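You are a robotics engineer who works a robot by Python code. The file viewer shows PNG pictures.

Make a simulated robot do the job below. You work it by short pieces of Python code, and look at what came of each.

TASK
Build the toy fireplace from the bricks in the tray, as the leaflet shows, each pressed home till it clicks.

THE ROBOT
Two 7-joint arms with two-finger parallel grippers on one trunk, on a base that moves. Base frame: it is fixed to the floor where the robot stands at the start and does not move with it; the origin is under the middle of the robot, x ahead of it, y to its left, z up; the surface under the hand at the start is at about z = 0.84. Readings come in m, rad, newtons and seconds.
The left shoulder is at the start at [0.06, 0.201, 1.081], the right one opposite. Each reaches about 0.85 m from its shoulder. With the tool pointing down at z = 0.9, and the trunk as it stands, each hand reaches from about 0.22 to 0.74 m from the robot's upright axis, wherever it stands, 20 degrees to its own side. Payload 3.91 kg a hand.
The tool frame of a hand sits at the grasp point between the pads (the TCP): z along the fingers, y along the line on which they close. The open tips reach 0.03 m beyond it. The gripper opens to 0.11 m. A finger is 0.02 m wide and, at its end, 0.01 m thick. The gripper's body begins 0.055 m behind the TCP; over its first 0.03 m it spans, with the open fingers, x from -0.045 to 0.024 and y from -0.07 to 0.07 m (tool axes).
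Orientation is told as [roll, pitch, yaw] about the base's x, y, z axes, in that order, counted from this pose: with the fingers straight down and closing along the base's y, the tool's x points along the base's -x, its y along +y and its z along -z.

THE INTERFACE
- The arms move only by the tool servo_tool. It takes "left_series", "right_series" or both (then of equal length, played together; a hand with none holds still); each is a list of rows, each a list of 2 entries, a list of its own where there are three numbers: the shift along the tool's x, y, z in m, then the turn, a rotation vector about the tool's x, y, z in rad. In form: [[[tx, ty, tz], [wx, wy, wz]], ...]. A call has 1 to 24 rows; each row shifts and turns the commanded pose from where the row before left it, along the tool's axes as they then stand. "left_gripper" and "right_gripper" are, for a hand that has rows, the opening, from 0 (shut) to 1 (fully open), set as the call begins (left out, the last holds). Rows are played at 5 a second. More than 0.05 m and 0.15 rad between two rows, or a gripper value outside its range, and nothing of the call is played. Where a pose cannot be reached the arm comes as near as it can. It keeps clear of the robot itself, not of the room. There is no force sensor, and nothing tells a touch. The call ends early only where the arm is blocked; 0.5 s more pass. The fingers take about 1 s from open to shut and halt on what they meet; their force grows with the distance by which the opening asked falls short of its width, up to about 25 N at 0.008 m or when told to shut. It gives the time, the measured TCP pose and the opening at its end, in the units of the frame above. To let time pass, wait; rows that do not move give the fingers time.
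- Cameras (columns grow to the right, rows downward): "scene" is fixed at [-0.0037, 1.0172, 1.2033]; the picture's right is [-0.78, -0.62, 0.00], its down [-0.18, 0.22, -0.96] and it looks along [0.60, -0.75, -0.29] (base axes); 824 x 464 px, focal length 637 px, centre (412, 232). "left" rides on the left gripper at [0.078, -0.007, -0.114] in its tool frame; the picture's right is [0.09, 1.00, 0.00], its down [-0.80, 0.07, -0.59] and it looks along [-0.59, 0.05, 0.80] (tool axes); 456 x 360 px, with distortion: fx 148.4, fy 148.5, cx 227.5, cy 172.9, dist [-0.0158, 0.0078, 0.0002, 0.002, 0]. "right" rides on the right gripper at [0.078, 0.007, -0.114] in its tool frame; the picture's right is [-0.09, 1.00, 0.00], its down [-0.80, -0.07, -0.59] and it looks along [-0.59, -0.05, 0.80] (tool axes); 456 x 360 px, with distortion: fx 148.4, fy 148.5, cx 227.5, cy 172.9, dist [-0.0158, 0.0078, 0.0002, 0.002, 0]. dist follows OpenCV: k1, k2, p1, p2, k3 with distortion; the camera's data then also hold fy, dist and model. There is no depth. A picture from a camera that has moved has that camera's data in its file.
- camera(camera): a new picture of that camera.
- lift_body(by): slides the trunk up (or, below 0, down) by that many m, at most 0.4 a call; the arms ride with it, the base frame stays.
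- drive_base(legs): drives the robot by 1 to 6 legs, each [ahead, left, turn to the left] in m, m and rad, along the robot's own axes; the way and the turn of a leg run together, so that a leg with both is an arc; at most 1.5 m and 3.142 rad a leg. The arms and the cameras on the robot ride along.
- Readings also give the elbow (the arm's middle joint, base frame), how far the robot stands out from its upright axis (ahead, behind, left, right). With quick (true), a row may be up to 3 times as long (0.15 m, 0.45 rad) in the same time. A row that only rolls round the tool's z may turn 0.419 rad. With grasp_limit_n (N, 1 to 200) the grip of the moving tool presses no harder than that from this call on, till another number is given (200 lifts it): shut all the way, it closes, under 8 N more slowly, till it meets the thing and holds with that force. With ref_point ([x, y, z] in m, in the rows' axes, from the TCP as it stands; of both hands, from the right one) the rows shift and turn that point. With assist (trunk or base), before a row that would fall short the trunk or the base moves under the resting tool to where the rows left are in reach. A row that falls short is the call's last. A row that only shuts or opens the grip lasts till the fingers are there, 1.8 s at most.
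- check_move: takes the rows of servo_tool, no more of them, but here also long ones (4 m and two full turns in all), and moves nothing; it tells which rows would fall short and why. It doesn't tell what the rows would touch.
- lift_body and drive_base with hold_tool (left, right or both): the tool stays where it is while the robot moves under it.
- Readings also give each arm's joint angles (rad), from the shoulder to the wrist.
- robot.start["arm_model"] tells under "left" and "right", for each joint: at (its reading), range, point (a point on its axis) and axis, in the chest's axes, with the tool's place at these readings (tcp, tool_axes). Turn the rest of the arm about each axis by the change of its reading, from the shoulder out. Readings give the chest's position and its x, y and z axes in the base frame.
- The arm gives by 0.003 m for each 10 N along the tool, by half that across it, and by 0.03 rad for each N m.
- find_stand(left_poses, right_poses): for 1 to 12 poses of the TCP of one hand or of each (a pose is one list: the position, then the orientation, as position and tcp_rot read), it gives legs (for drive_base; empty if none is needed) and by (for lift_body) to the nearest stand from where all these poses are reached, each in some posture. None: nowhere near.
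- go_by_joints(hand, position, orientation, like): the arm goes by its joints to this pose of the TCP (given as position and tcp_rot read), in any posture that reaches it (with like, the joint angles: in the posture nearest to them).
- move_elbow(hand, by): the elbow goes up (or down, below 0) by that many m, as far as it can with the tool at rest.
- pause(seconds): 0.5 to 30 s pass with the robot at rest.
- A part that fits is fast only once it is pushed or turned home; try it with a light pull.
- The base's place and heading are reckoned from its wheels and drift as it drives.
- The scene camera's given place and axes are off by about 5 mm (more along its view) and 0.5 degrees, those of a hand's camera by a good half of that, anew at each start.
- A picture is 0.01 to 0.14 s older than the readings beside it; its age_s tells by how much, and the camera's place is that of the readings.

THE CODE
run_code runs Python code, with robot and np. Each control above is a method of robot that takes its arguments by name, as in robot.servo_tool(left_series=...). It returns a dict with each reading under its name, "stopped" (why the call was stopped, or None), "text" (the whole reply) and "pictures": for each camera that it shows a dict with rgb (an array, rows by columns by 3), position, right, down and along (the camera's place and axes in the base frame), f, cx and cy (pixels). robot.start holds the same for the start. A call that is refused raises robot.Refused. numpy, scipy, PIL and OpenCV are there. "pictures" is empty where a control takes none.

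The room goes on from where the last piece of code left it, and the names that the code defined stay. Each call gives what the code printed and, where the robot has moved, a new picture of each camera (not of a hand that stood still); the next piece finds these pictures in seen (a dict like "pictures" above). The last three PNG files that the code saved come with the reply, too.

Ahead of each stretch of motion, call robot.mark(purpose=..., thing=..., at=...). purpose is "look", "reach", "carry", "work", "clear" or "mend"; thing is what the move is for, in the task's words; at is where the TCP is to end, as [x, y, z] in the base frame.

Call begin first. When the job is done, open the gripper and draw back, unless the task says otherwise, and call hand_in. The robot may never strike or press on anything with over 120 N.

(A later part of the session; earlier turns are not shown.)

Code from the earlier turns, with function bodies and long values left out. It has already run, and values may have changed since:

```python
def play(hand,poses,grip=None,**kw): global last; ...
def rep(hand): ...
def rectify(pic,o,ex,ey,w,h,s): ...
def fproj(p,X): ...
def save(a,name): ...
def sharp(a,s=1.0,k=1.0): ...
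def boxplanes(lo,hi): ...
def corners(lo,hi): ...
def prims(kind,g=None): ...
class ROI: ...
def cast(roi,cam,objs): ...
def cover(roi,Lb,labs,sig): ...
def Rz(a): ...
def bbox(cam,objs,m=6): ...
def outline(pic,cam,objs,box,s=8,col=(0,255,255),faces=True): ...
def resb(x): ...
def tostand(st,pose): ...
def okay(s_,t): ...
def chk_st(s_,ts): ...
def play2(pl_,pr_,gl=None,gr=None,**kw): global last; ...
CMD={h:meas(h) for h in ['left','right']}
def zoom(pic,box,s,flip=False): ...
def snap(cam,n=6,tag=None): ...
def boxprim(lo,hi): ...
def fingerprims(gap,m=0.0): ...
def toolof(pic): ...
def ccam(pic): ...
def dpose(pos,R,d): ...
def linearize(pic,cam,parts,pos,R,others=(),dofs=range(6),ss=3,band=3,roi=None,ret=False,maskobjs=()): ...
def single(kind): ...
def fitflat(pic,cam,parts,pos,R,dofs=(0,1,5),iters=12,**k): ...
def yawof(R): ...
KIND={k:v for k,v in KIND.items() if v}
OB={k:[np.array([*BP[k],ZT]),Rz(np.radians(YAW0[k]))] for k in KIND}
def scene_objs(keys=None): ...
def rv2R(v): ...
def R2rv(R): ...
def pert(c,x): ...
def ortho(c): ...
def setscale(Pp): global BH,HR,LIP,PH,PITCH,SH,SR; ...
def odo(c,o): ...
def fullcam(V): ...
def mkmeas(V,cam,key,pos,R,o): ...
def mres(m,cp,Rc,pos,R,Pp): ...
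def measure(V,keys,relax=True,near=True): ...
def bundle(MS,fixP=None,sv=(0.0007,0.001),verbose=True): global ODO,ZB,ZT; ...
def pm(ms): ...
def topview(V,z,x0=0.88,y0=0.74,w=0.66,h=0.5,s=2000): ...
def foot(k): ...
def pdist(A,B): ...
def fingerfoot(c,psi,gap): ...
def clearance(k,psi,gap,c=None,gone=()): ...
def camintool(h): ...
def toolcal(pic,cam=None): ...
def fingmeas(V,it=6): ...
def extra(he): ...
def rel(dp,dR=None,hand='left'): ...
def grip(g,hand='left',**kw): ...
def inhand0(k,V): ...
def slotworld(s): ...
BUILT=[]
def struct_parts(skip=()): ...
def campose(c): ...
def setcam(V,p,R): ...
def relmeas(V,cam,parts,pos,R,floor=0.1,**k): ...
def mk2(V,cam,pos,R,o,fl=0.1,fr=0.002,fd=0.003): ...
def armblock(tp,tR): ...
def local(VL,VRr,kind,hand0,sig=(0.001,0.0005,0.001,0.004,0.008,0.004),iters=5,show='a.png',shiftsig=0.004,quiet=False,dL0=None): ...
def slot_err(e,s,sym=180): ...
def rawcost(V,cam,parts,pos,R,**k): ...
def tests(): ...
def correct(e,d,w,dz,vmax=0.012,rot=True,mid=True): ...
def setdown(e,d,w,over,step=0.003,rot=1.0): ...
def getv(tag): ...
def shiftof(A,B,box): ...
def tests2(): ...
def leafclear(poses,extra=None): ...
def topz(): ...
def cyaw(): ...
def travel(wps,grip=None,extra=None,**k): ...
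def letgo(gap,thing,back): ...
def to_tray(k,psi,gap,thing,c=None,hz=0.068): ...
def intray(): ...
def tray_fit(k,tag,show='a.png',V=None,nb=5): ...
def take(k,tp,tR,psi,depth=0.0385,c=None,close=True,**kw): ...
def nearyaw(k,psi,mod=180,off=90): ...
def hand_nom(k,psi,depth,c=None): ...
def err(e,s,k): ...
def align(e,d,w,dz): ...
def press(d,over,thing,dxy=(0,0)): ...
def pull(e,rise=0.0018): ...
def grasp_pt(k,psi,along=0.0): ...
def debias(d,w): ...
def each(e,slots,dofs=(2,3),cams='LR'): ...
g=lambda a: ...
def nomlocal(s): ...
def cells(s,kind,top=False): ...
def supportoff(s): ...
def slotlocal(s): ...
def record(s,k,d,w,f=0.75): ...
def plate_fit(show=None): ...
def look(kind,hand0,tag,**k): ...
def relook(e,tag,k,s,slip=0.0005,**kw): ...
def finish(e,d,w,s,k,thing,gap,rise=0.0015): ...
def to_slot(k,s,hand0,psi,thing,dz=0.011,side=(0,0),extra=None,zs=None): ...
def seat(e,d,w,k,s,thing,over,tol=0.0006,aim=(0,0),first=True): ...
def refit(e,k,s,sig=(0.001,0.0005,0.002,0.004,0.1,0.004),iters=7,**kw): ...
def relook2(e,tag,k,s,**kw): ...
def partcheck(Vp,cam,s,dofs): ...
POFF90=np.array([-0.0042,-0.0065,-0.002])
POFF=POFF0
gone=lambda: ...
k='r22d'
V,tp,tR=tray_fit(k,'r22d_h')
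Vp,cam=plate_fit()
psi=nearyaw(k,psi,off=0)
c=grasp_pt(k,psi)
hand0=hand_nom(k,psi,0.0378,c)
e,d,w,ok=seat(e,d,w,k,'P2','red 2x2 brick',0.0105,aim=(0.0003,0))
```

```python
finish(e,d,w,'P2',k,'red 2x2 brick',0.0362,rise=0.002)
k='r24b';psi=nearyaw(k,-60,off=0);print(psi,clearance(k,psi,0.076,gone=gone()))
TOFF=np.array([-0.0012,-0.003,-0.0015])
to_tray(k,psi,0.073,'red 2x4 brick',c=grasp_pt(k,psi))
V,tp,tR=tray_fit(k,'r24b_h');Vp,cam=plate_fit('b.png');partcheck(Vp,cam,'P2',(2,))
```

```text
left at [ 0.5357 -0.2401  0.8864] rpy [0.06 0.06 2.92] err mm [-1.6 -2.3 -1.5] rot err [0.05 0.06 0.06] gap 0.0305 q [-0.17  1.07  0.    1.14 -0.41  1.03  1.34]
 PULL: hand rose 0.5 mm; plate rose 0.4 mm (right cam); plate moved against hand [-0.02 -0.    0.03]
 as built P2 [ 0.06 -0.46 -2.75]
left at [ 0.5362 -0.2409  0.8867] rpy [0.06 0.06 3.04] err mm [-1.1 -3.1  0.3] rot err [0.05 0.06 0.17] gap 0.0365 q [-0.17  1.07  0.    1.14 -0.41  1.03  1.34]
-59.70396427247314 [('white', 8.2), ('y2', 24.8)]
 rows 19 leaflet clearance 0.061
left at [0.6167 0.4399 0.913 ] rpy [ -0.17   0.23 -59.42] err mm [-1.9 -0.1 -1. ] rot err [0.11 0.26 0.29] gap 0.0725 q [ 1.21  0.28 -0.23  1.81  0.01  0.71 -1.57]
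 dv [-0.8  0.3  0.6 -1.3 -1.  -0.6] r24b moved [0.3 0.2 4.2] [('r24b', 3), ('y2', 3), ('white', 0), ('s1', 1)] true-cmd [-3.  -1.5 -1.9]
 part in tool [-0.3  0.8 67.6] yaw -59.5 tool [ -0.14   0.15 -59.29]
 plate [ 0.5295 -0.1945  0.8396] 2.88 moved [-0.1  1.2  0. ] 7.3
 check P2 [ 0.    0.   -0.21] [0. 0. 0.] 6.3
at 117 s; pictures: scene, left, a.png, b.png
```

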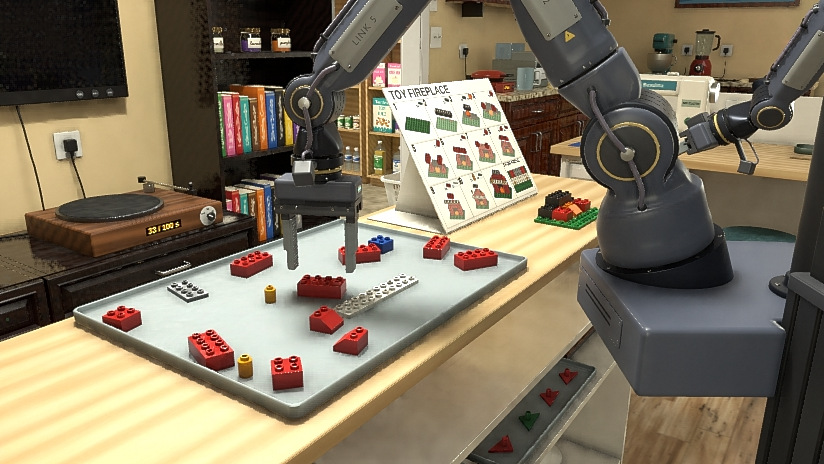

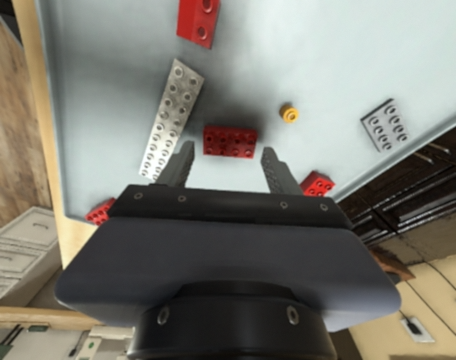

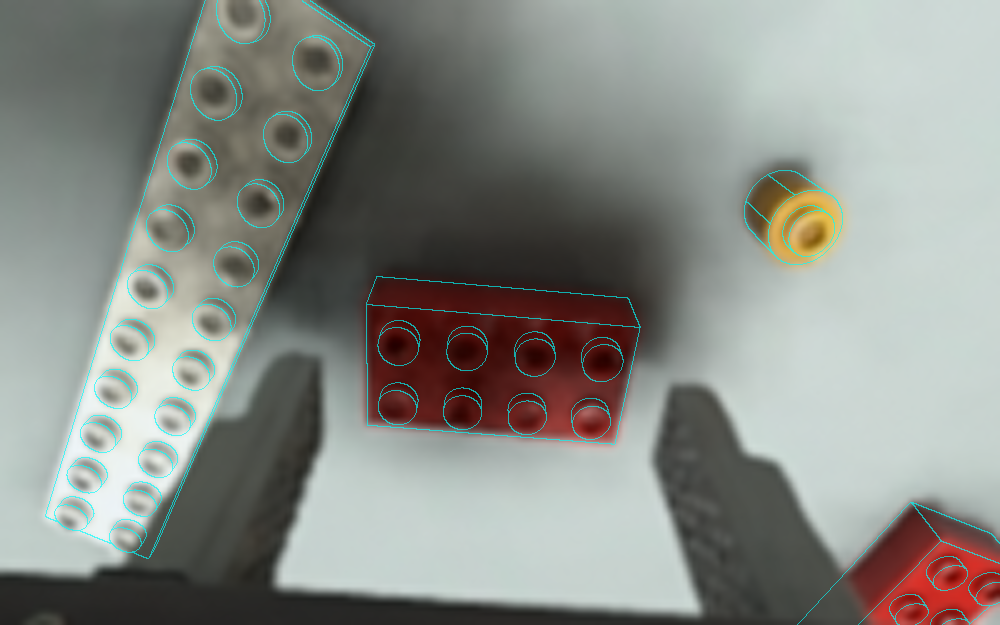

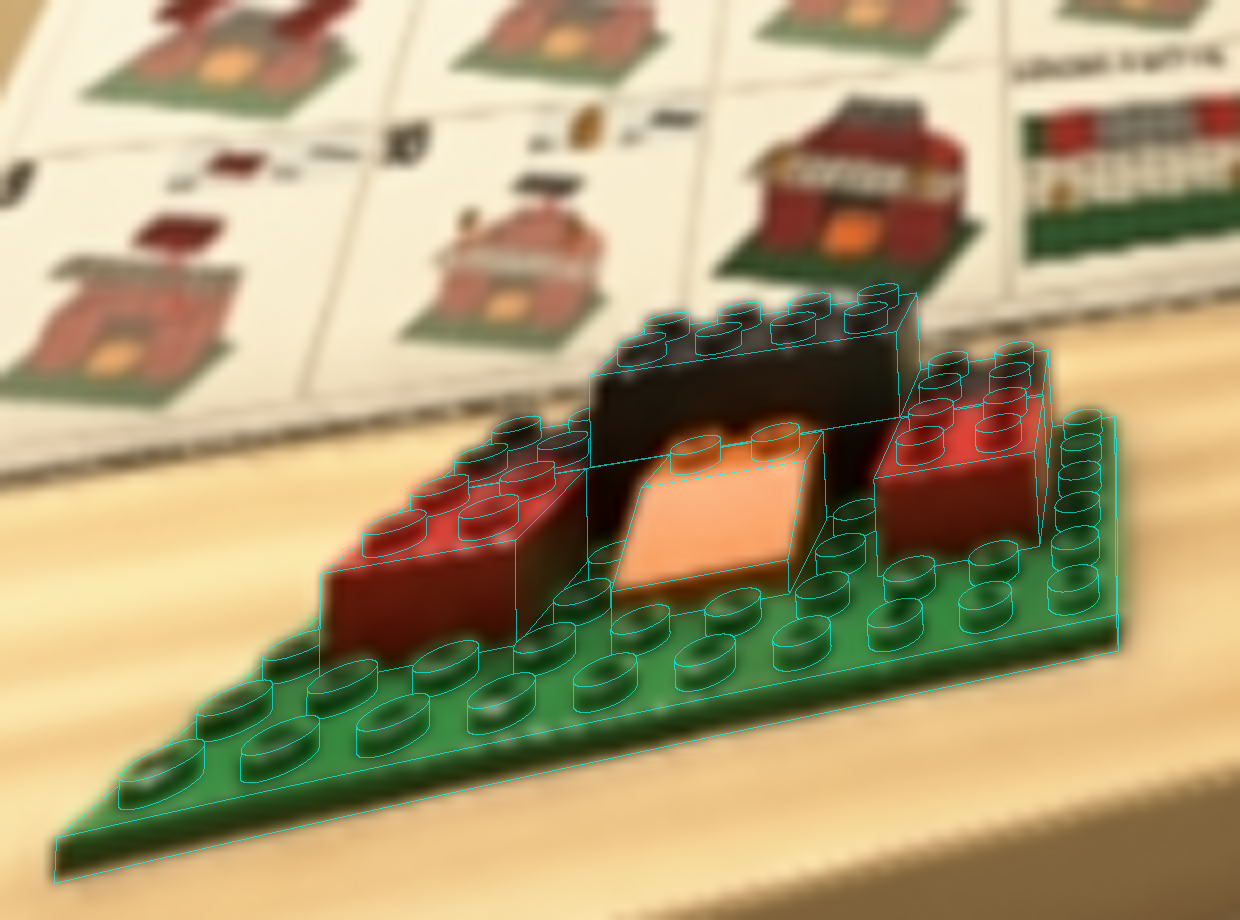

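```python
s_=open('fit5.py').read()
i0=s_.index('def pull(');i1=s_.index('def look(')
exec(s_[i0:i1].replace("up=z0-p[2]+rise","up=e['tp'][2]-p[2]+0.0022+rise"))
POFF=POFF90
psi=nearyaw(k,psi,off=0);c=grasp_pt(k,psi);take(k,tp,tR,psi,c=c,depth=0.0385)
hand0=hand_nom(k,psi,0.038,c);print(hand0[1])
to_slot(k,'Q1',hand0,-90,'red 2x4 brick',side=(0,0.003))
e=look(KIND[k],hand0,'Q1_h',dL0=POFF);d,w=debias(*err(e,'Q1',k))
```

```text
left at [0.6188 0.4385 0.8843] rpy [ -0.17   0.23 -59.42] err mm [-1.8 -0.2 -1.1] rot err [0.11 0.26 0.47] gap 0.0725 q [ 1.22  0.35 -0.22  1.82  0.03  0.64 -1.58]
left at [0.619  0.4385 0.8847] rpy [  0.17   0.   -59.7 ] err mm [-1.6 -0.2 -0.7] rot err [ 0.09 -0.15  0.18] gap 0.0624 q [ 1.22  0.35 -0.22  1.82  0.03  0.63 -1.58]
[[-1. -0.  0.]
 [ 0.  1.  0.]
 [ 0.  0. -1.]]
 rows 17 leaflet clearance 0.049
left at [ 0.5451 -0.1411  0.9148] rpy [ -0.11   0.   -86.75] err mm [-2.5 -2.3 -1.1] rot err [-0.01  0.11  0.43] gap 0.0624 q [ 0.04  0.8   0.19  1.52 -0.6   0.96 -0.15]
 dL [-5.3 -7.8 -2.1 -1.3  0.8  1.3] dR [ 0.1  0.1  0.1  0.1 -0.2 -0.4] dHand [ 0.5 -0.1  0.3  1.1 -0.9  0.3] plate [-0.5 -0.1  1.4] step 0.08 [('Ls', 0.6, 5.7), ('Lh', 0.7, 5.8), ('Rs', 0.7, 5.2), ('Rh', 3.2, 5.0)]
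 true-reading [-2.7 -5.6 -1. ] true-cmd [-5.3 -7.8 -2.1] in hand [ 2.5 -0.6 38.3]
 part - slot Q1: mm [-0.72  2.34 10.63] deg [-0.    0.18  0.49]
at 123 s; pictures: scene, left, a.png
```

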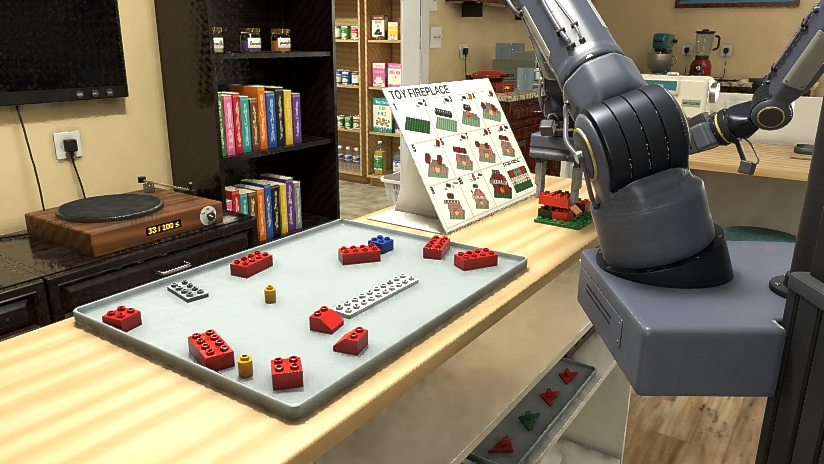

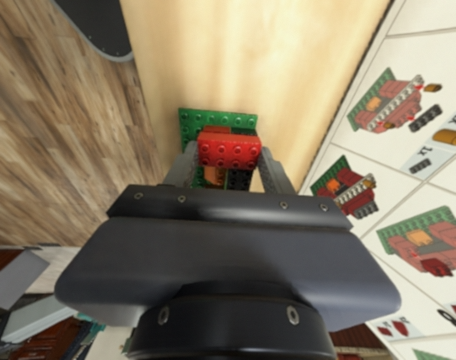

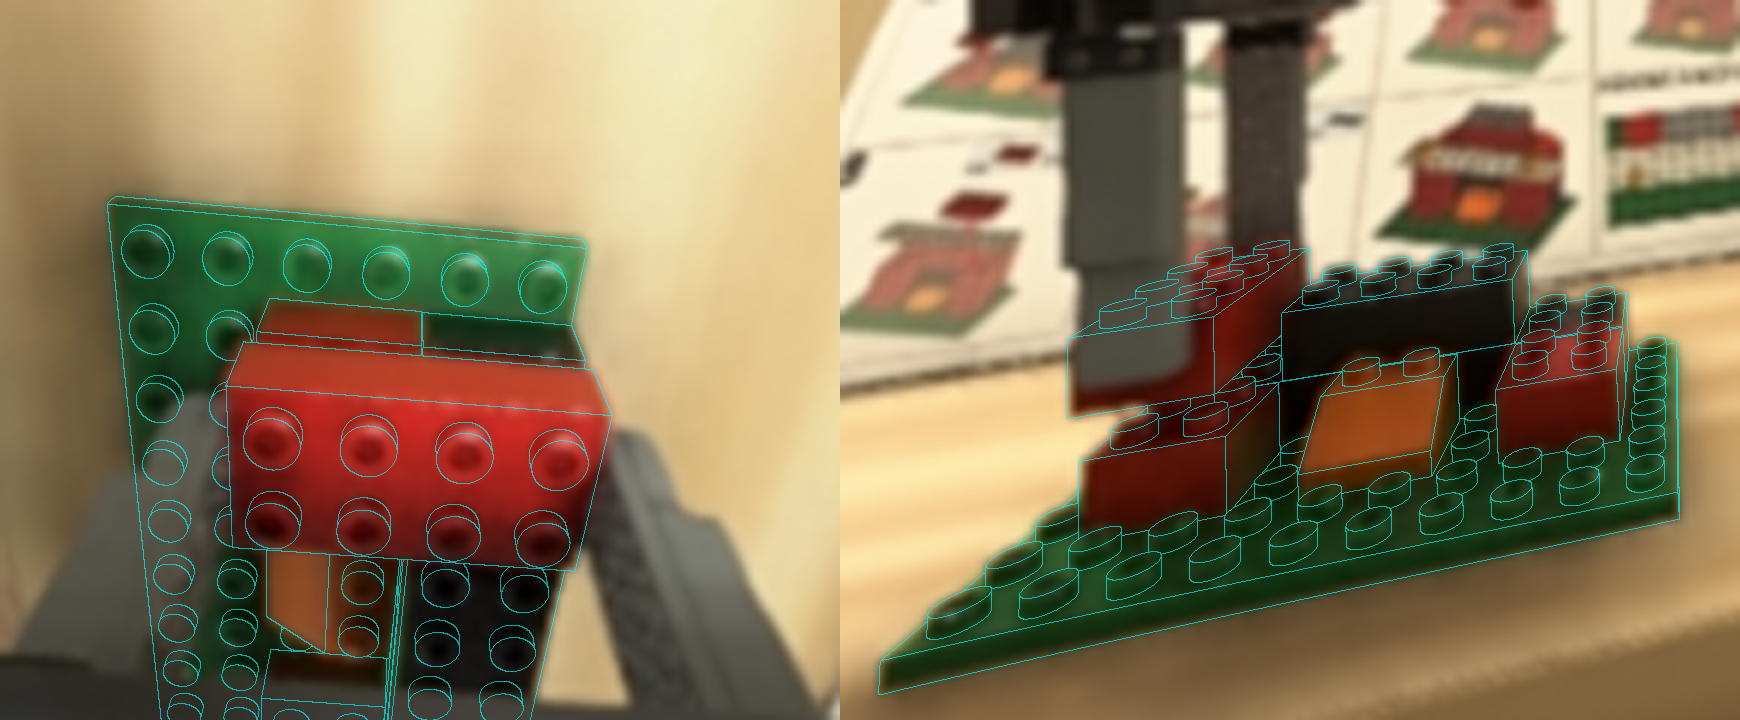

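```python
e,d,w,ok=seat(e,d,w,k,'Q1','red 2x4 brick',0.012)
```

```text
left at [ 0.5476 -0.1423  0.9108] rpy [ -0.23   0.   -87.38] err mm [-0.9 -1.2 -0.3] rot err [-0.01  0.23  0.18] gap 0.0624 q [ 0.05  0.81  0.19  1.51 -0.6   0.96 -0.17]
 dL [-4.1 -7.3 -1.4 -0.  -0.9  1.8] dR [ 0.  -0.   0.  -0.3 -0.3 -0.3] dHand [0.  0.  0.  0.8 0.3 1.3] plate [ 0.1  0.2 -2.5] step 0.07 [('Ls', 0.8, 5.3), ('Lh', 0.7, 5.7), ('Rs', 0.4, 5.2), ('Rh', 2.4, 4.3)]
 true-reading [-3.2 -6.2 -1.1] true-cmd [-4.1 -7.3 -1.4] in hand [ 2.5 -0.5 38.3]
 part - slot Q1: mm [0.98 0.43 6.48] deg [0.16 0.13 0.04]
left at [ 0.548  -0.1434  0.911 ] rpy [ -0.23  -0.06 -87.32] err mm [ 0.5 -1.8  0.6] rot err [-0.07  0.23  0.24] gap 0.0624 q [ 0.05  0.81  0.19  1.51 -0.6   0.96 -0.16]
 dL [-4.2 -6.7 -0.8 -0.3  1.3  0. ] dR [-0.  -0.   0.1 -0.3 -0.2 -0.5] dHand [ 0.   0.  -0.1  0.6  0.2  1.2] plate [ 0.1 -0.2  1.3] step 0.15 [('Ls', 0.8, 5.8), ('Lh', 0.4, 5.9), ('Rs', 0.4, 4.9), ('Rh', 0.9, 4.3)]
 true-reading [-4.7 -4.9 -1.3] true-cmd [-4.2 -6.7 -0.8] in hand [ 2.6 -0.5 38.2]
 part - slot Q1: mm [-0.09  0.81  6.6 ] deg [ 0.13  0.18 -0.08]
left at [ 0.5457 -0.1438  0.9091] rpy [ -0.11  -0.06 -87.32] err mm [-1.9 -1.6  4.3] rot err [-0.06  0.11  0.24] gap 0.0624 q [ 0.04  0.82  0.18  1.51 -0.61  0.95 -0.16]
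 dL [-5.4 -7.3  3.  -0.   0.7  2. ] dR [ 0.1  0.2 -0.1  0.1 -0.3 -0.1] dHand [-0.   0.  -0.1 -0.8 -8.   0.6] plate [-0.3 -0.2 -0. ] step 0.19 [('Ls', 0.3, 5.3), ('Lh', 0.5, 5.8), ('Rs', 0.6, 5.2), ('Rh', 3.2, 4.3)]
 true-reading [-3.5 -5.8 -1.3] true-cmd [-5.4 -7.3  3. ] in hand [ 2.5 -0.5 38.1]
 part - slot Q1: mm [-0.88 -0.23  4.85] deg [-0.33 -0.05  0.07]
NOT CENTRED
at 125 s; pictures: scene, left, a.png
```

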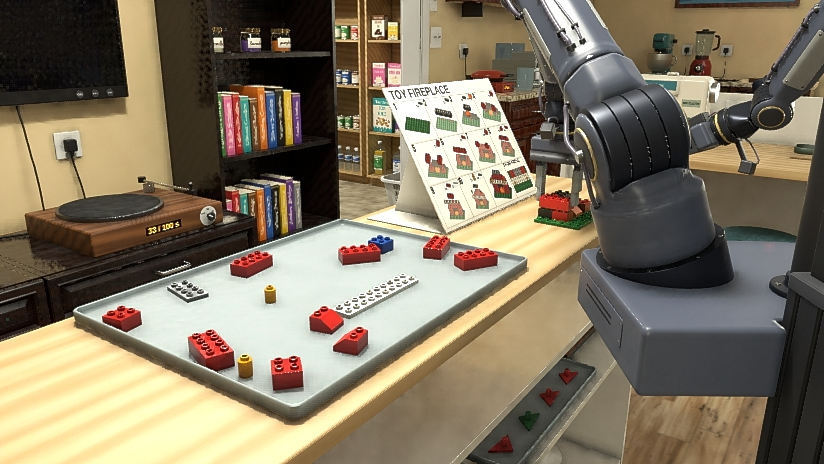

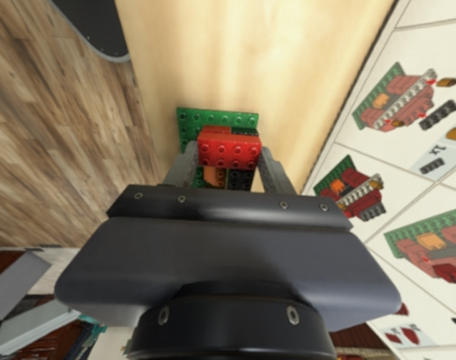

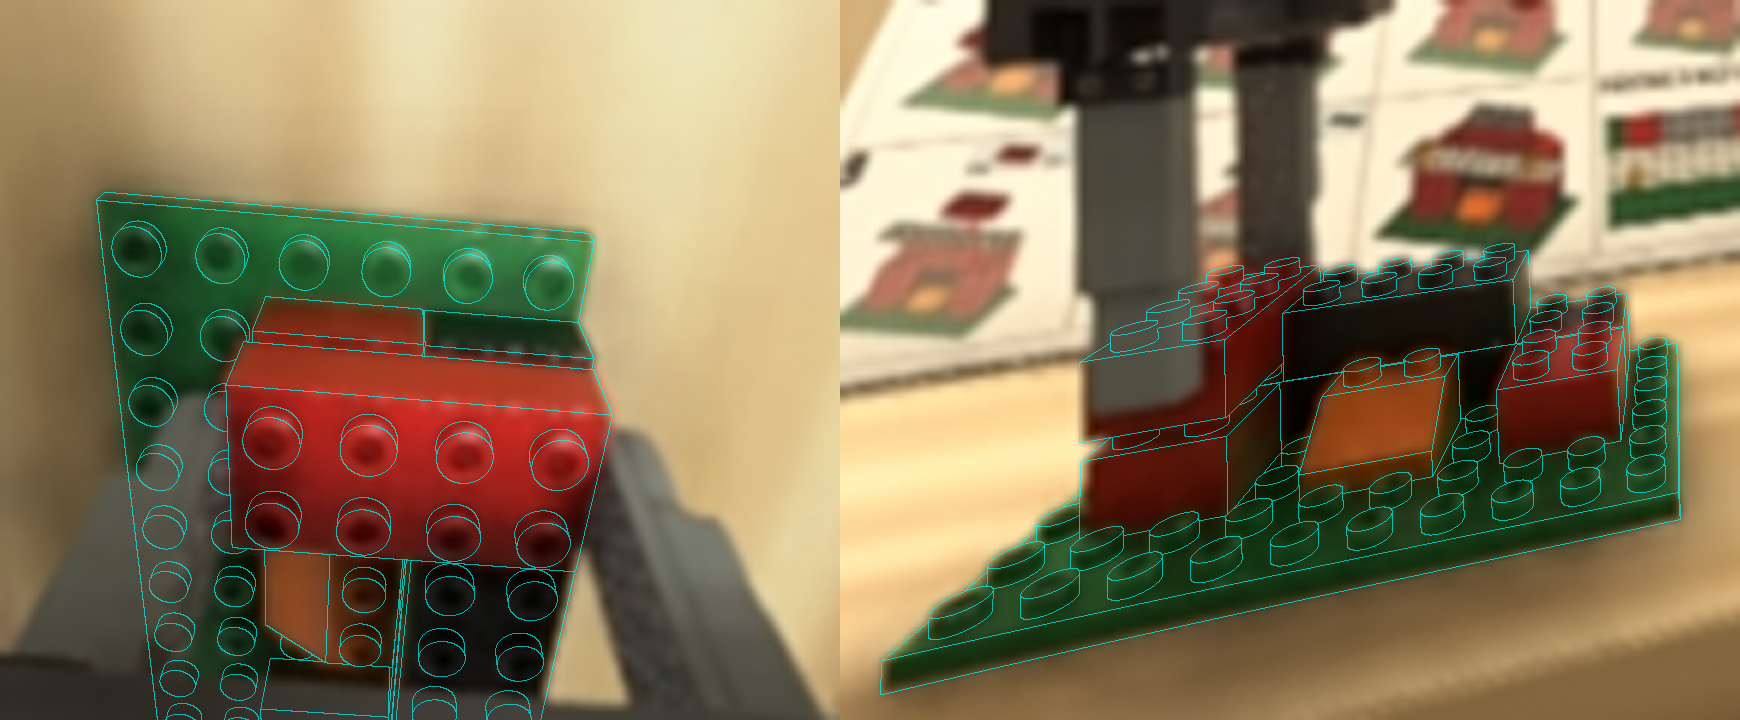

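```python
def nudge(e,d,k,s,aim=(0,0),gain=1.1):
    aim=OB['base'][1]@[aim[0],aim[1],0];p,R=CMD['left'];up=e['tp'][2]-p[2]+0.002+0.0006;q=p-np.r_[gain*(d-aim)[:2],0]
    play('left',[(p+[0,0,up],R),(q+[0,0,up],R),(q+[0,0,up-0.002],R),(q+[0,0,up-0.0045],R)]);rep('left')
    return relook(e,s+'_n',k,s,show=None)
def home(e,d,k,s,over):
    p,R=CMD['left'];cmdz=d[2]-(e['tp'][2]-p[2]+0.002);tot=cmdz+over;n=int(np.ceil(tot/0.0033))
    play('left',[(p-[0,0,tot*(i+1)/n],R) for i in range(n)]);rep('left')
    return relook(e,s+'_p',k,s,slip=0.0015)
e,d,w=nudge(e,d,k,'Q1')
if np.hypot(*d[:2])<0.00065: e,d,w=home(e,d,k,'Q1',0.012)
```

```text
left at [ 0.5478 -0.1435  0.9084] rpy [ -0.23  -0.06 -87.32] err mm [-0.8 -1.6  2.5] rot err [-0.07  0.23  0.24] gap 0.0624 q [ 0.05  0.82  0.18  1.5  -0.6   0.96 -0.16]
 dL [-4.3 -7.8  0.6 -0.1  0.4  0.7] dR [ 0.   0.1 -0.  -0.3 -0.  -0.3] dHand [ 0.   0.   0.   0.1 -1.1  1.5] plate [ 0.5 -0.  -2.5] step 0.15 [('Ls', 0.3, 5.3), ('Lh', 0.5, 5.8), ('Rs', 0.6, 5.0), ('Rh', 2.6, 4.0)]
 true-reading [-3.6 -6.2 -1.9] true-cmd [-4.3 -7.8  0.6] in hand [ 2.6 -0.5 38.1]
 part - slot Q1: mm [ 0.4  -0.27  3.5 ] deg [0.17 0.28 0.02]
left at [ 0.5482 -0.1445  0.9055] rpy [ -0.11  -0.06 -87.32] err mm [-0.4 -2.6 12.5] rot err [-0.06  0.11  0.24] gap 0.0624 q [ 0.05  0.83  0.18  1.5  -0.61  0.95 -0.16]
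 dL [-4.4 -8.7  9.5  1.8  0.6  1. ] dR [ 0.   0.1  0.  -0.1 -0.2 -0.3] dHand [-0.2 -0.1  0.6  0.9  2.7  1.6] plate [ 0.  -0.6 -1.9] step 0.09 [('Ls', 0.6, 4.9), ('Lh', 0.9, 5.2), ('Rs', 0.4, 5.2), ('Rh', 0.2, 3.3)]
 true-reading [-4.  -6.1 -3. ] true-cmd [-4.4 -8.7  9.5] in hand [ 2.4 -0.6 38.7]
 part - slot Q1: mm [ 0.23 -0.77 -1.1 ] deg [0.34 0.19 0.2 ]
at 127 s; pictures: scene, left, a.png
```

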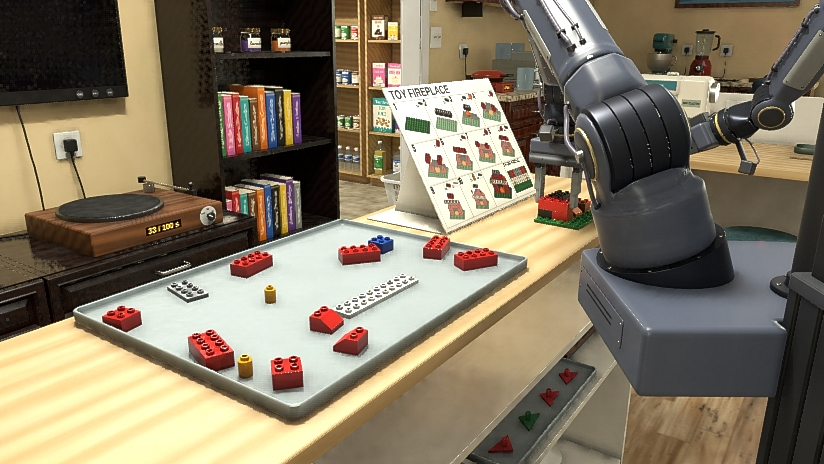

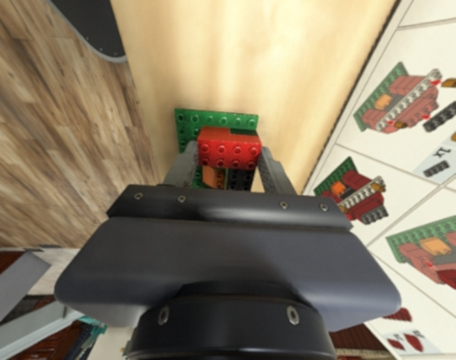

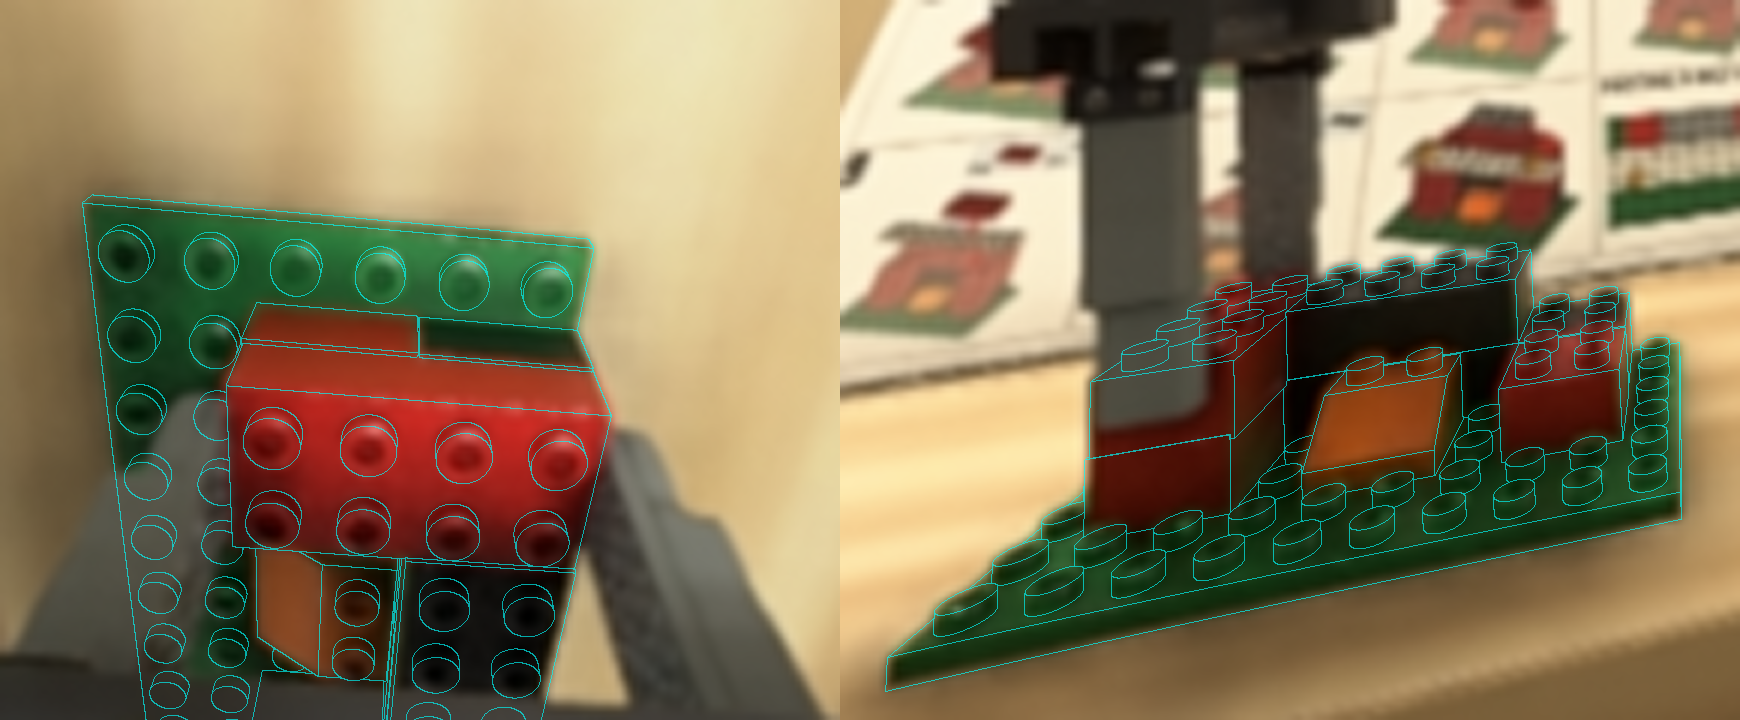

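```python
d[1]*=0.6
finish(e,d,w,'Q1',k,'red 2x4 brick',0.073)
k='r24c';psi=nearyaw(k,-30,off=0);print(psi,clearance(k,psi,0.076,gone=gone()))
to_tray(k,psi,0.073,'red 2x4 brick',c=grasp_pt(k,psi))
V,tp,tR=tray_fit(k,'r24c_h');Vp,cam=plate_fit('b.png');partcheck(Vp,cam,'Q1',(1,2,3,4))
```

```text
left at [ 0.5482 -0.144   0.9062] rpy [ -0.23   0.06 -87.32] err mm [-0.4 -2.1  0. ] rot err [0.05 0.23 0.24] gap 0.0624 q [ 0.05  0.82  0.18  1.5  -0.6   0.95 -0.16]
 PULL: hand rose 0.7 mm; plate rose 0.5 mm (right cam); plate moved against hand [ 0.05 -0.08 -0.2 ]
 as built Q1 [ 0.25 -0.28 -0.89]
left at [ 0.5493 -0.1439  0.9043] rpy [ -0.23   0.06 -87.32] err mm [ 0.7 -2.  -0.4] rot err [0.05 0.23 0.24] gap 0.0728 q [ 0.05  0.82  0.18  1.51 -0.6   0.95 -0.16]
-32.10454172738521 [('blue', 5.8), ('r24d', 55.7)]
 rows 14 leaflet clearance 0.031
left at [0.674  0.3003 0.9151] rpy [ -0.11   0.   -31.8 ] err mm [-2.5 -3.   1.1] rot err [-0.1   0.06  0.31] gap 0.0728 q [ 0.9   0.34 -0.12  1.78 -0.21  0.74 -0.53]
 dv [-1.5  0.9  0.7  0.1 -0.4  1.5] r24c moved [-0.3 -0.2  7.6] [('r24c', 4), ('blue', 0), ('r24d', 0), ('r24e', 1), ('r24a', 0)] true-cmd [-2.8 -3.4 -0.8]
 part in tool [ 0.9  0.4 68.7] yaw -31.7 tool [ -0.06   0.1  -31.69]
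 plate [ 0.53   -0.1944  0.8396] 2.76 moved [0.6 1.1 0. ] 6.8
 check Q1 [-0.28  0.    0.45] [ 0.09 -0.2   0.  ] 5.9
at 134 s; pictures: scene, left, a.png, b.png
```

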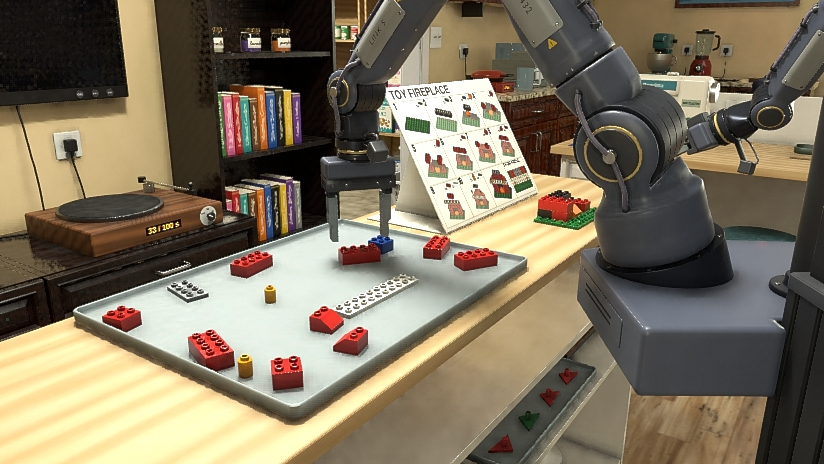

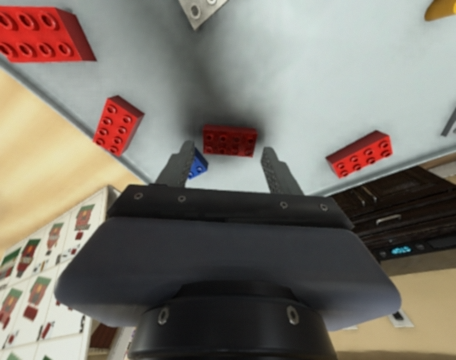

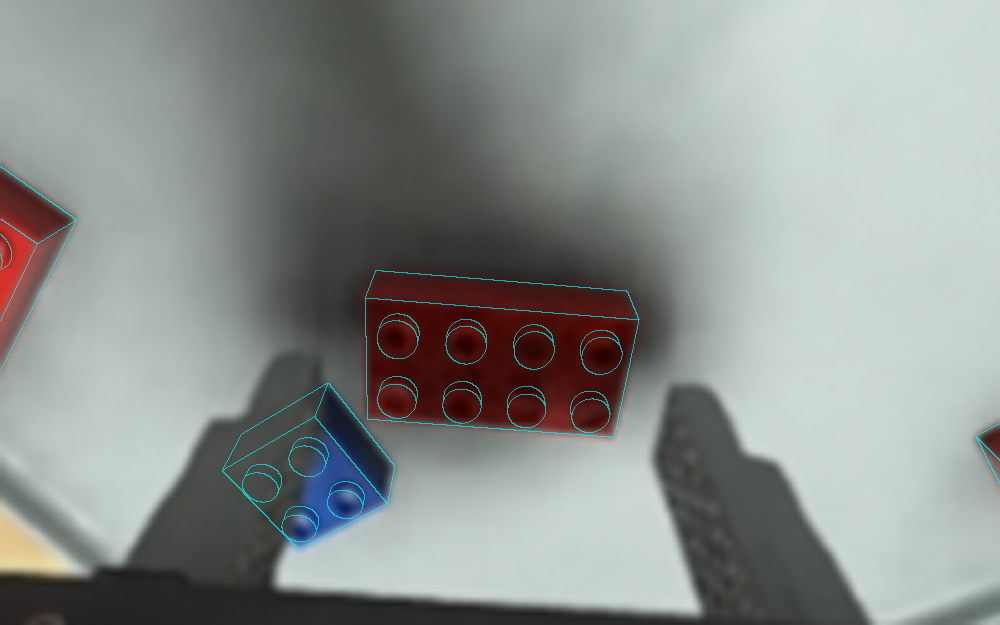

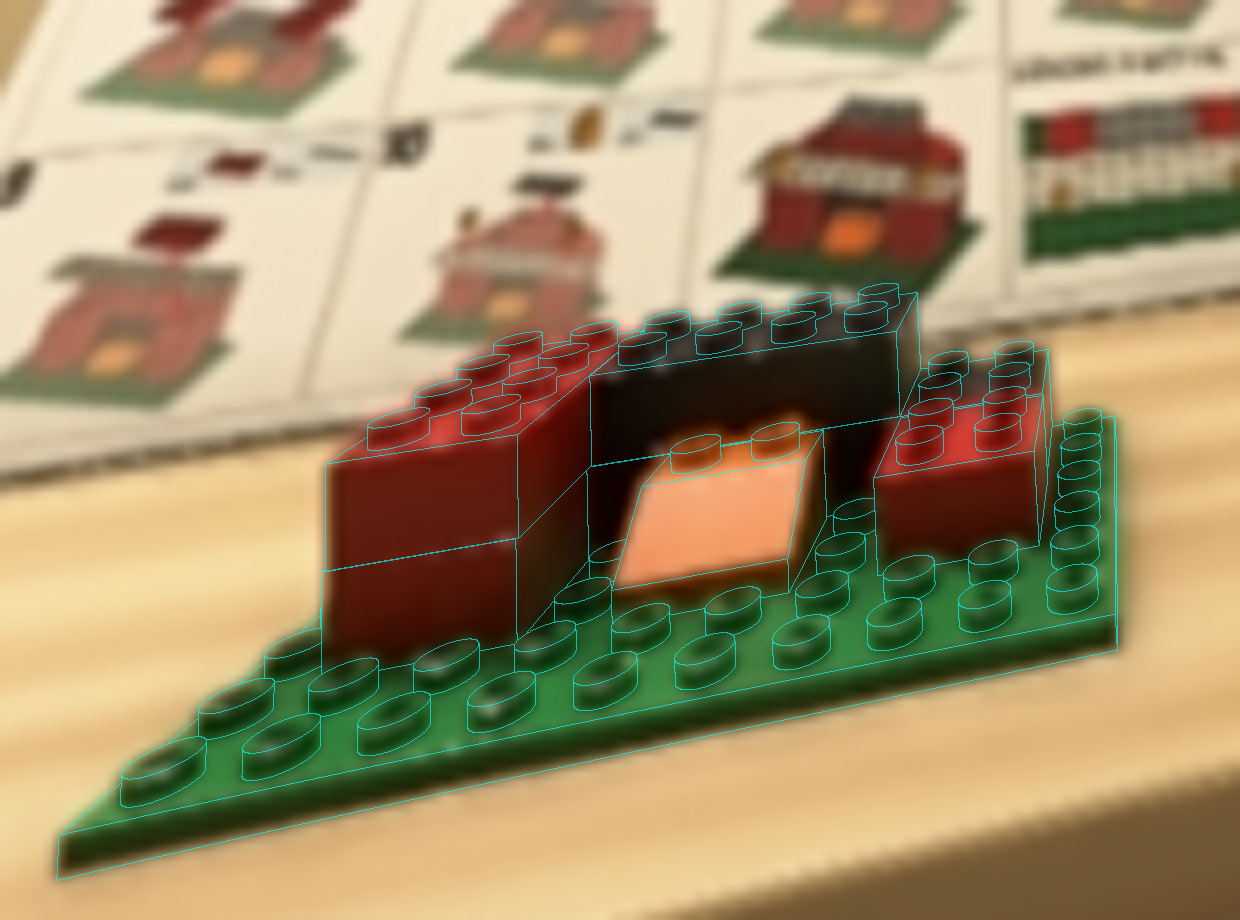

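```python
POFF90=np.array([-0.0044,-0.0071,-0.0018]);POFF=POFF90
psi=nearyaw(k,psi,off=0);c=grasp_pt(k,psi);print(clearance(k,psi,0.0755,c=c,gone=gone()));take(k,tp,tR,psi,c=c,depth=0.0385)
hand0=hand_nom(k,psi,0.038,c);print(supportoff('Q2')*1e3)
to_slot(k,'Q2',hand0,-90,'red 2x4 brick',side=(0,-0.003))
e=look(KIND[k],hand0,'Q2_h',dL0=POFF);d,w=debias(*err(e,'Q2',k))
```

```text
[('blue', 3.5), ('r24d', 56.4)]
left at [0.6753 0.3023 0.8853] rpy [ -0.11   0.   -31.8 ] err mm [-2.5 -1.2  1.1] rot err [-0.1   0.06  0.28] gap 0.0728 q [ 0.92  0.41 -0.12  1.78 -0.21  0.66 -0.53]
left at [0.6754 0.3026 0.8855] rpy [  0.     0.23 -31.74] err mm [-2.4 -0.9  1.3] rot err [0.12 0.19 0.34] gap 0.0626 q [ 0.91  0.41 -0.12  1.78 -0.22  0.66 -0.53]
[ 0.4739 -0.2808  8.6579]
 rows 16 leaflet clearance 0.034
left at [ 0.5512 -0.2416  0.9174] rpy [  0.11   0.23 -86.52] err mm [-2.5 -2.5  1.7] rot err [ 0.24 -0.1   0.47] gap 0.0626 q [-0.06  1.05  0.22  1.07 -0.59  1.17 -0.17]
 dL [-5.4 -6.9 -0.8  4.   2.5  1.4] dR [-0.   0.2  0.1  0.3 -0.4 -0.6] dHand [-0.   0.   0.2  1.5 -8.   0.4] plate [ 0.5  0.5 -0.6] step 0.18 [('Ls', 1.6, 10.5), ('Lh', 1.9, 6.8), ('Rs', 1.4, 6.7), ('Rh', 0.7, 9.9)]
 true-reading [-2.9 -4.5 -2.4] true-cmd [-5.4 -6.9 -0.8] in hand [ 2.  -0.5 38.2]
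 part - slot Q2: mm [-1.48 -2.87 11.82] deg [0.03 0.13 0.31]
at 140 s; pictures: scene, left, a.png
```

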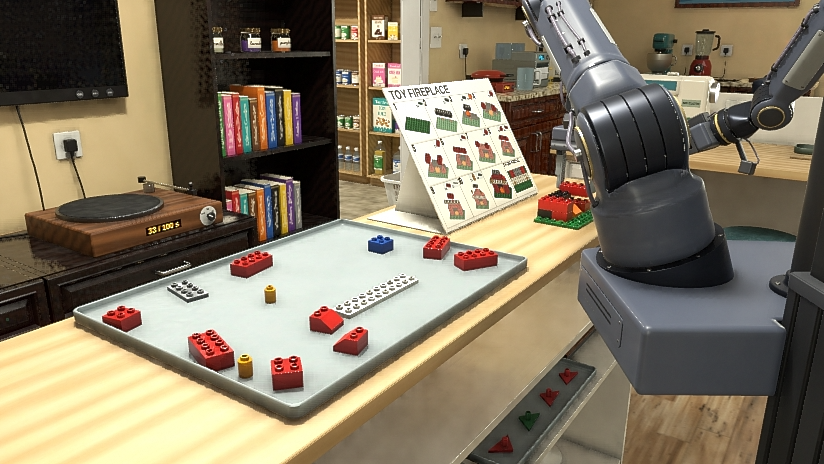

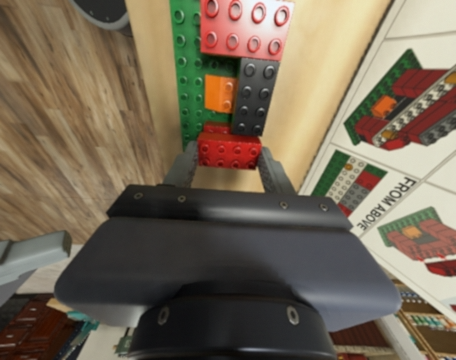

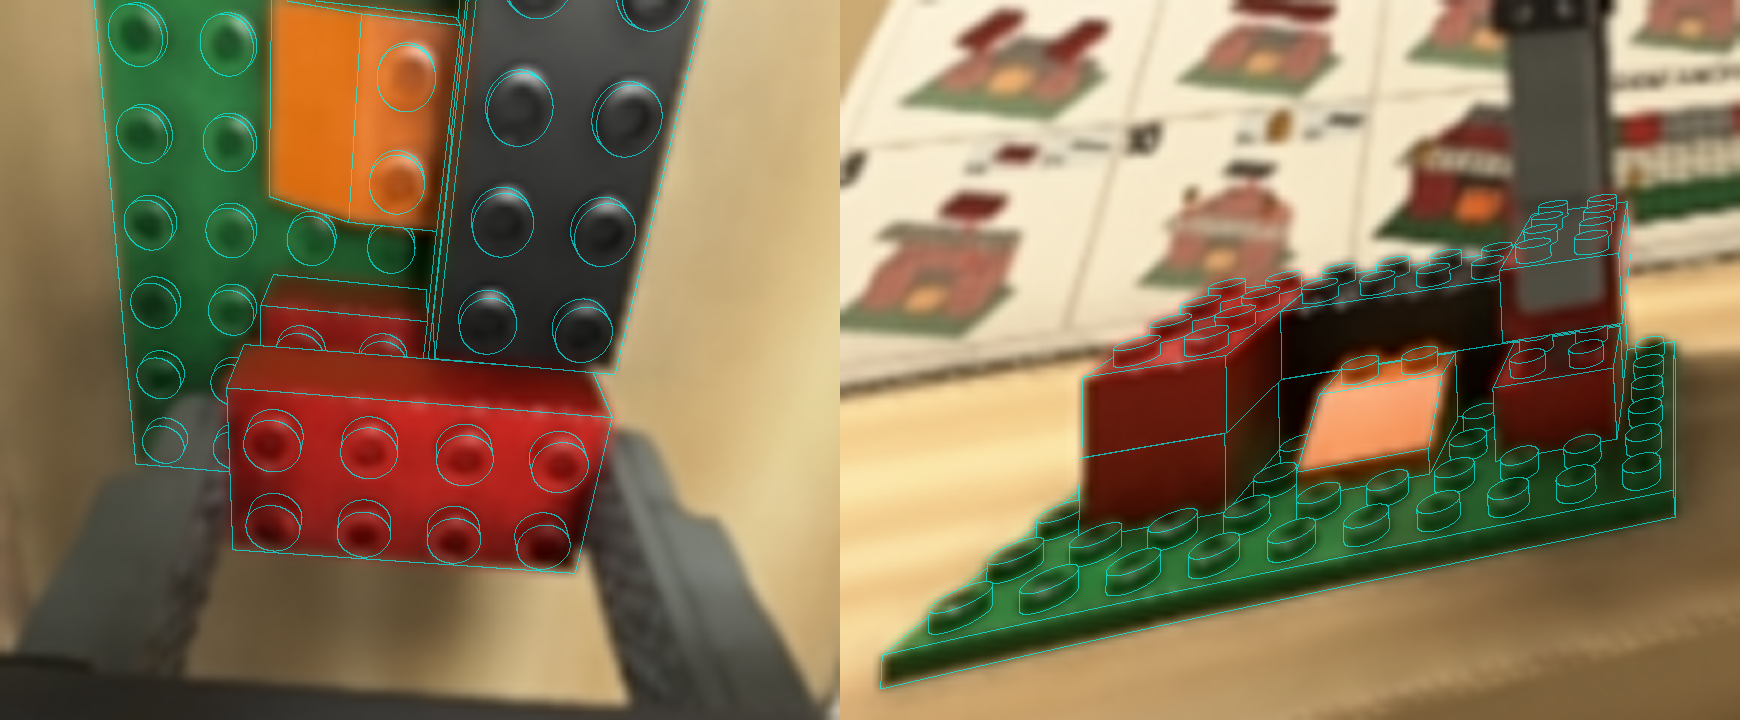

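```python
def seat(e,d,w,k,s,thing,over,tol=0.00065,aim=(0,0),first=True,g0=1.0):
    aimw=OB['base'][1]@[aim[0],aim[1],0]
    if first:
        dd=d-aimw;dd[:2]*=g0
        align(e,dd,w,0.0057);e,d,w=relook(e,s+'_2',k,s,show=None)
        if np.hypot(*(d-aimw)[:2])>0.0013:
            align(e,d-aimw,w,min(max(d[2],0.0052),0.0058));e,d,w=relook(e,s+'_2b',k,s,show=None)
    p,R=CMD['left'];robot.mark(purpose='work',thing=thing,at=(e['tp']-[0,0,d[2]]).tolist())
    q=p-np.r_[0.7*(d-aimw)[:2],0];Rn=Rz(-w[2])@R if abs(w[2])>0.007 else R
    play('left',[(q-[0,0,z],Rn) for z in (0.0003,0.4*(d[2]-0.0013),d[2]-0.0013)]);rep('left')
    e,d,w=relook(e,s+'_t',k,s,show='a.png')
    if np.hypot(*(d-aimw)[:2])>tol and d[2]>0.0032: print('NOT CENTRED');return e,d,w,False
    z0=d[2];e,d,w=home(e,d,k,s,over);print(' sank %.1f mm'%((z0-d[2])*1e3))
    return e,d,w,True
e,d,w,ok=seat(e,d,w,k,'Q2','red 2x4 brick',0.012,aim=(0.0001,-0.0001),g0=0.9)
```

```text
left at [ 0.5533 -0.2382  0.9106] rpy [  0.11   0.23 -86.52] err mm [-1.7 -1.6  1. ] rot err [ 0.24 -0.1   0.47] gap 0.0626 q [-0.06  1.05  0.21  1.08 -0.59  1.15 -0.17]
 dL [-5.1 -6.5 -0.9  1.4  1.9  1.2] dR [ 0.   0.1  0.1  0.5 -0.3 -0.6] dHand [ 0.2  0.1 -0.1 -0.1 -4.8 -0.3] plate [-0.4  0.3  2.3] step 0.08 [('Ls', 0.5, 10.9), ('Lh', 0.2, 6.7), ('Rs', 1.3, 6.7), ('Rh', 0.5, 8.4)]
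 true-reading [-3.3 -4.9 -1.8] true-cmd [-5.1 -6.5 -0.9] in hand [ 2.1 -0.3 38.2]
 part - slot Q2: mm [ 0.65 -0.21  5.68] deg [0.24 0.01 0.19]
left at [ 0.5532 -0.2385  0.907 ] rpy [ -0.     0.23 -86.52] err mm [-1.4 -2.   1.8] rot err [0.23 0.01 0.47] gap 0.0626 q [-0.05  1.06  0.21  1.08 -0.59  1.15 -0.17]
 dL [-5.1 -7.1  0.3  1.8  2.7  0.5] dR [ 0.   0.   0.   0.2 -0.1 -0.3] dHand [ 0.2 -0.  -0.2  0.1 -0.9  1. ] plate [-0.3 -0.3  4.5] step 0.16 [('Ls', 0.8, 10.7), ('Lh', 0.1, 6.4), ('Rs', 0.6, 6.7), ('Rh', 2.3, 7.3)]
 true-reading [-3.6 -5.1 -1.5] true-cmd [-5.1 -7.1  0.3] in hand [ 2.3 -0.4 38. ]
 part - slot Q2: mm [ 0.28 -0.19  2.65] deg [ 0.47  0.12 -0.06]
left at [ 0.5529 -0.2399  0.9044] rpy [  0.     0.11 -86.52] err mm [-1.7 -3.4 11.5] rot err [0.11 0.01 0.47] gap 0.0624 q [-0.05  1.07  0.21  1.08 -0.59  1.14 -0.18]
 dL [-5.  -7.4  9.5  2.5  1.1 -0.4] dR [-0.1 -0.  -0.   0.3  0.  -0.5] dHand [ 0.2 -0.1 -0.6  1.9 -2.4  1.4] plate [ 0.3 -0.2  0.9] step 0.17 [('Ls', 0.8, 10.9), ('Lh', 1.7, 7.1), ('Rs', 0.6, 6.6), ('Rh', 2.0, 6.2)]
 true-reading [-3.3 -4.1 -2.1] true-cmd [-5.  -7.4  9.5] in hand [ 2.6 -0.5 37.3]
 part - slot Q2: mm [-0.05 -0.19  0.09] deg [ 0.26  0.14 -0.21]
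 sank 2.6 mm
at 143 s; pictures: scene, left, a.png
```

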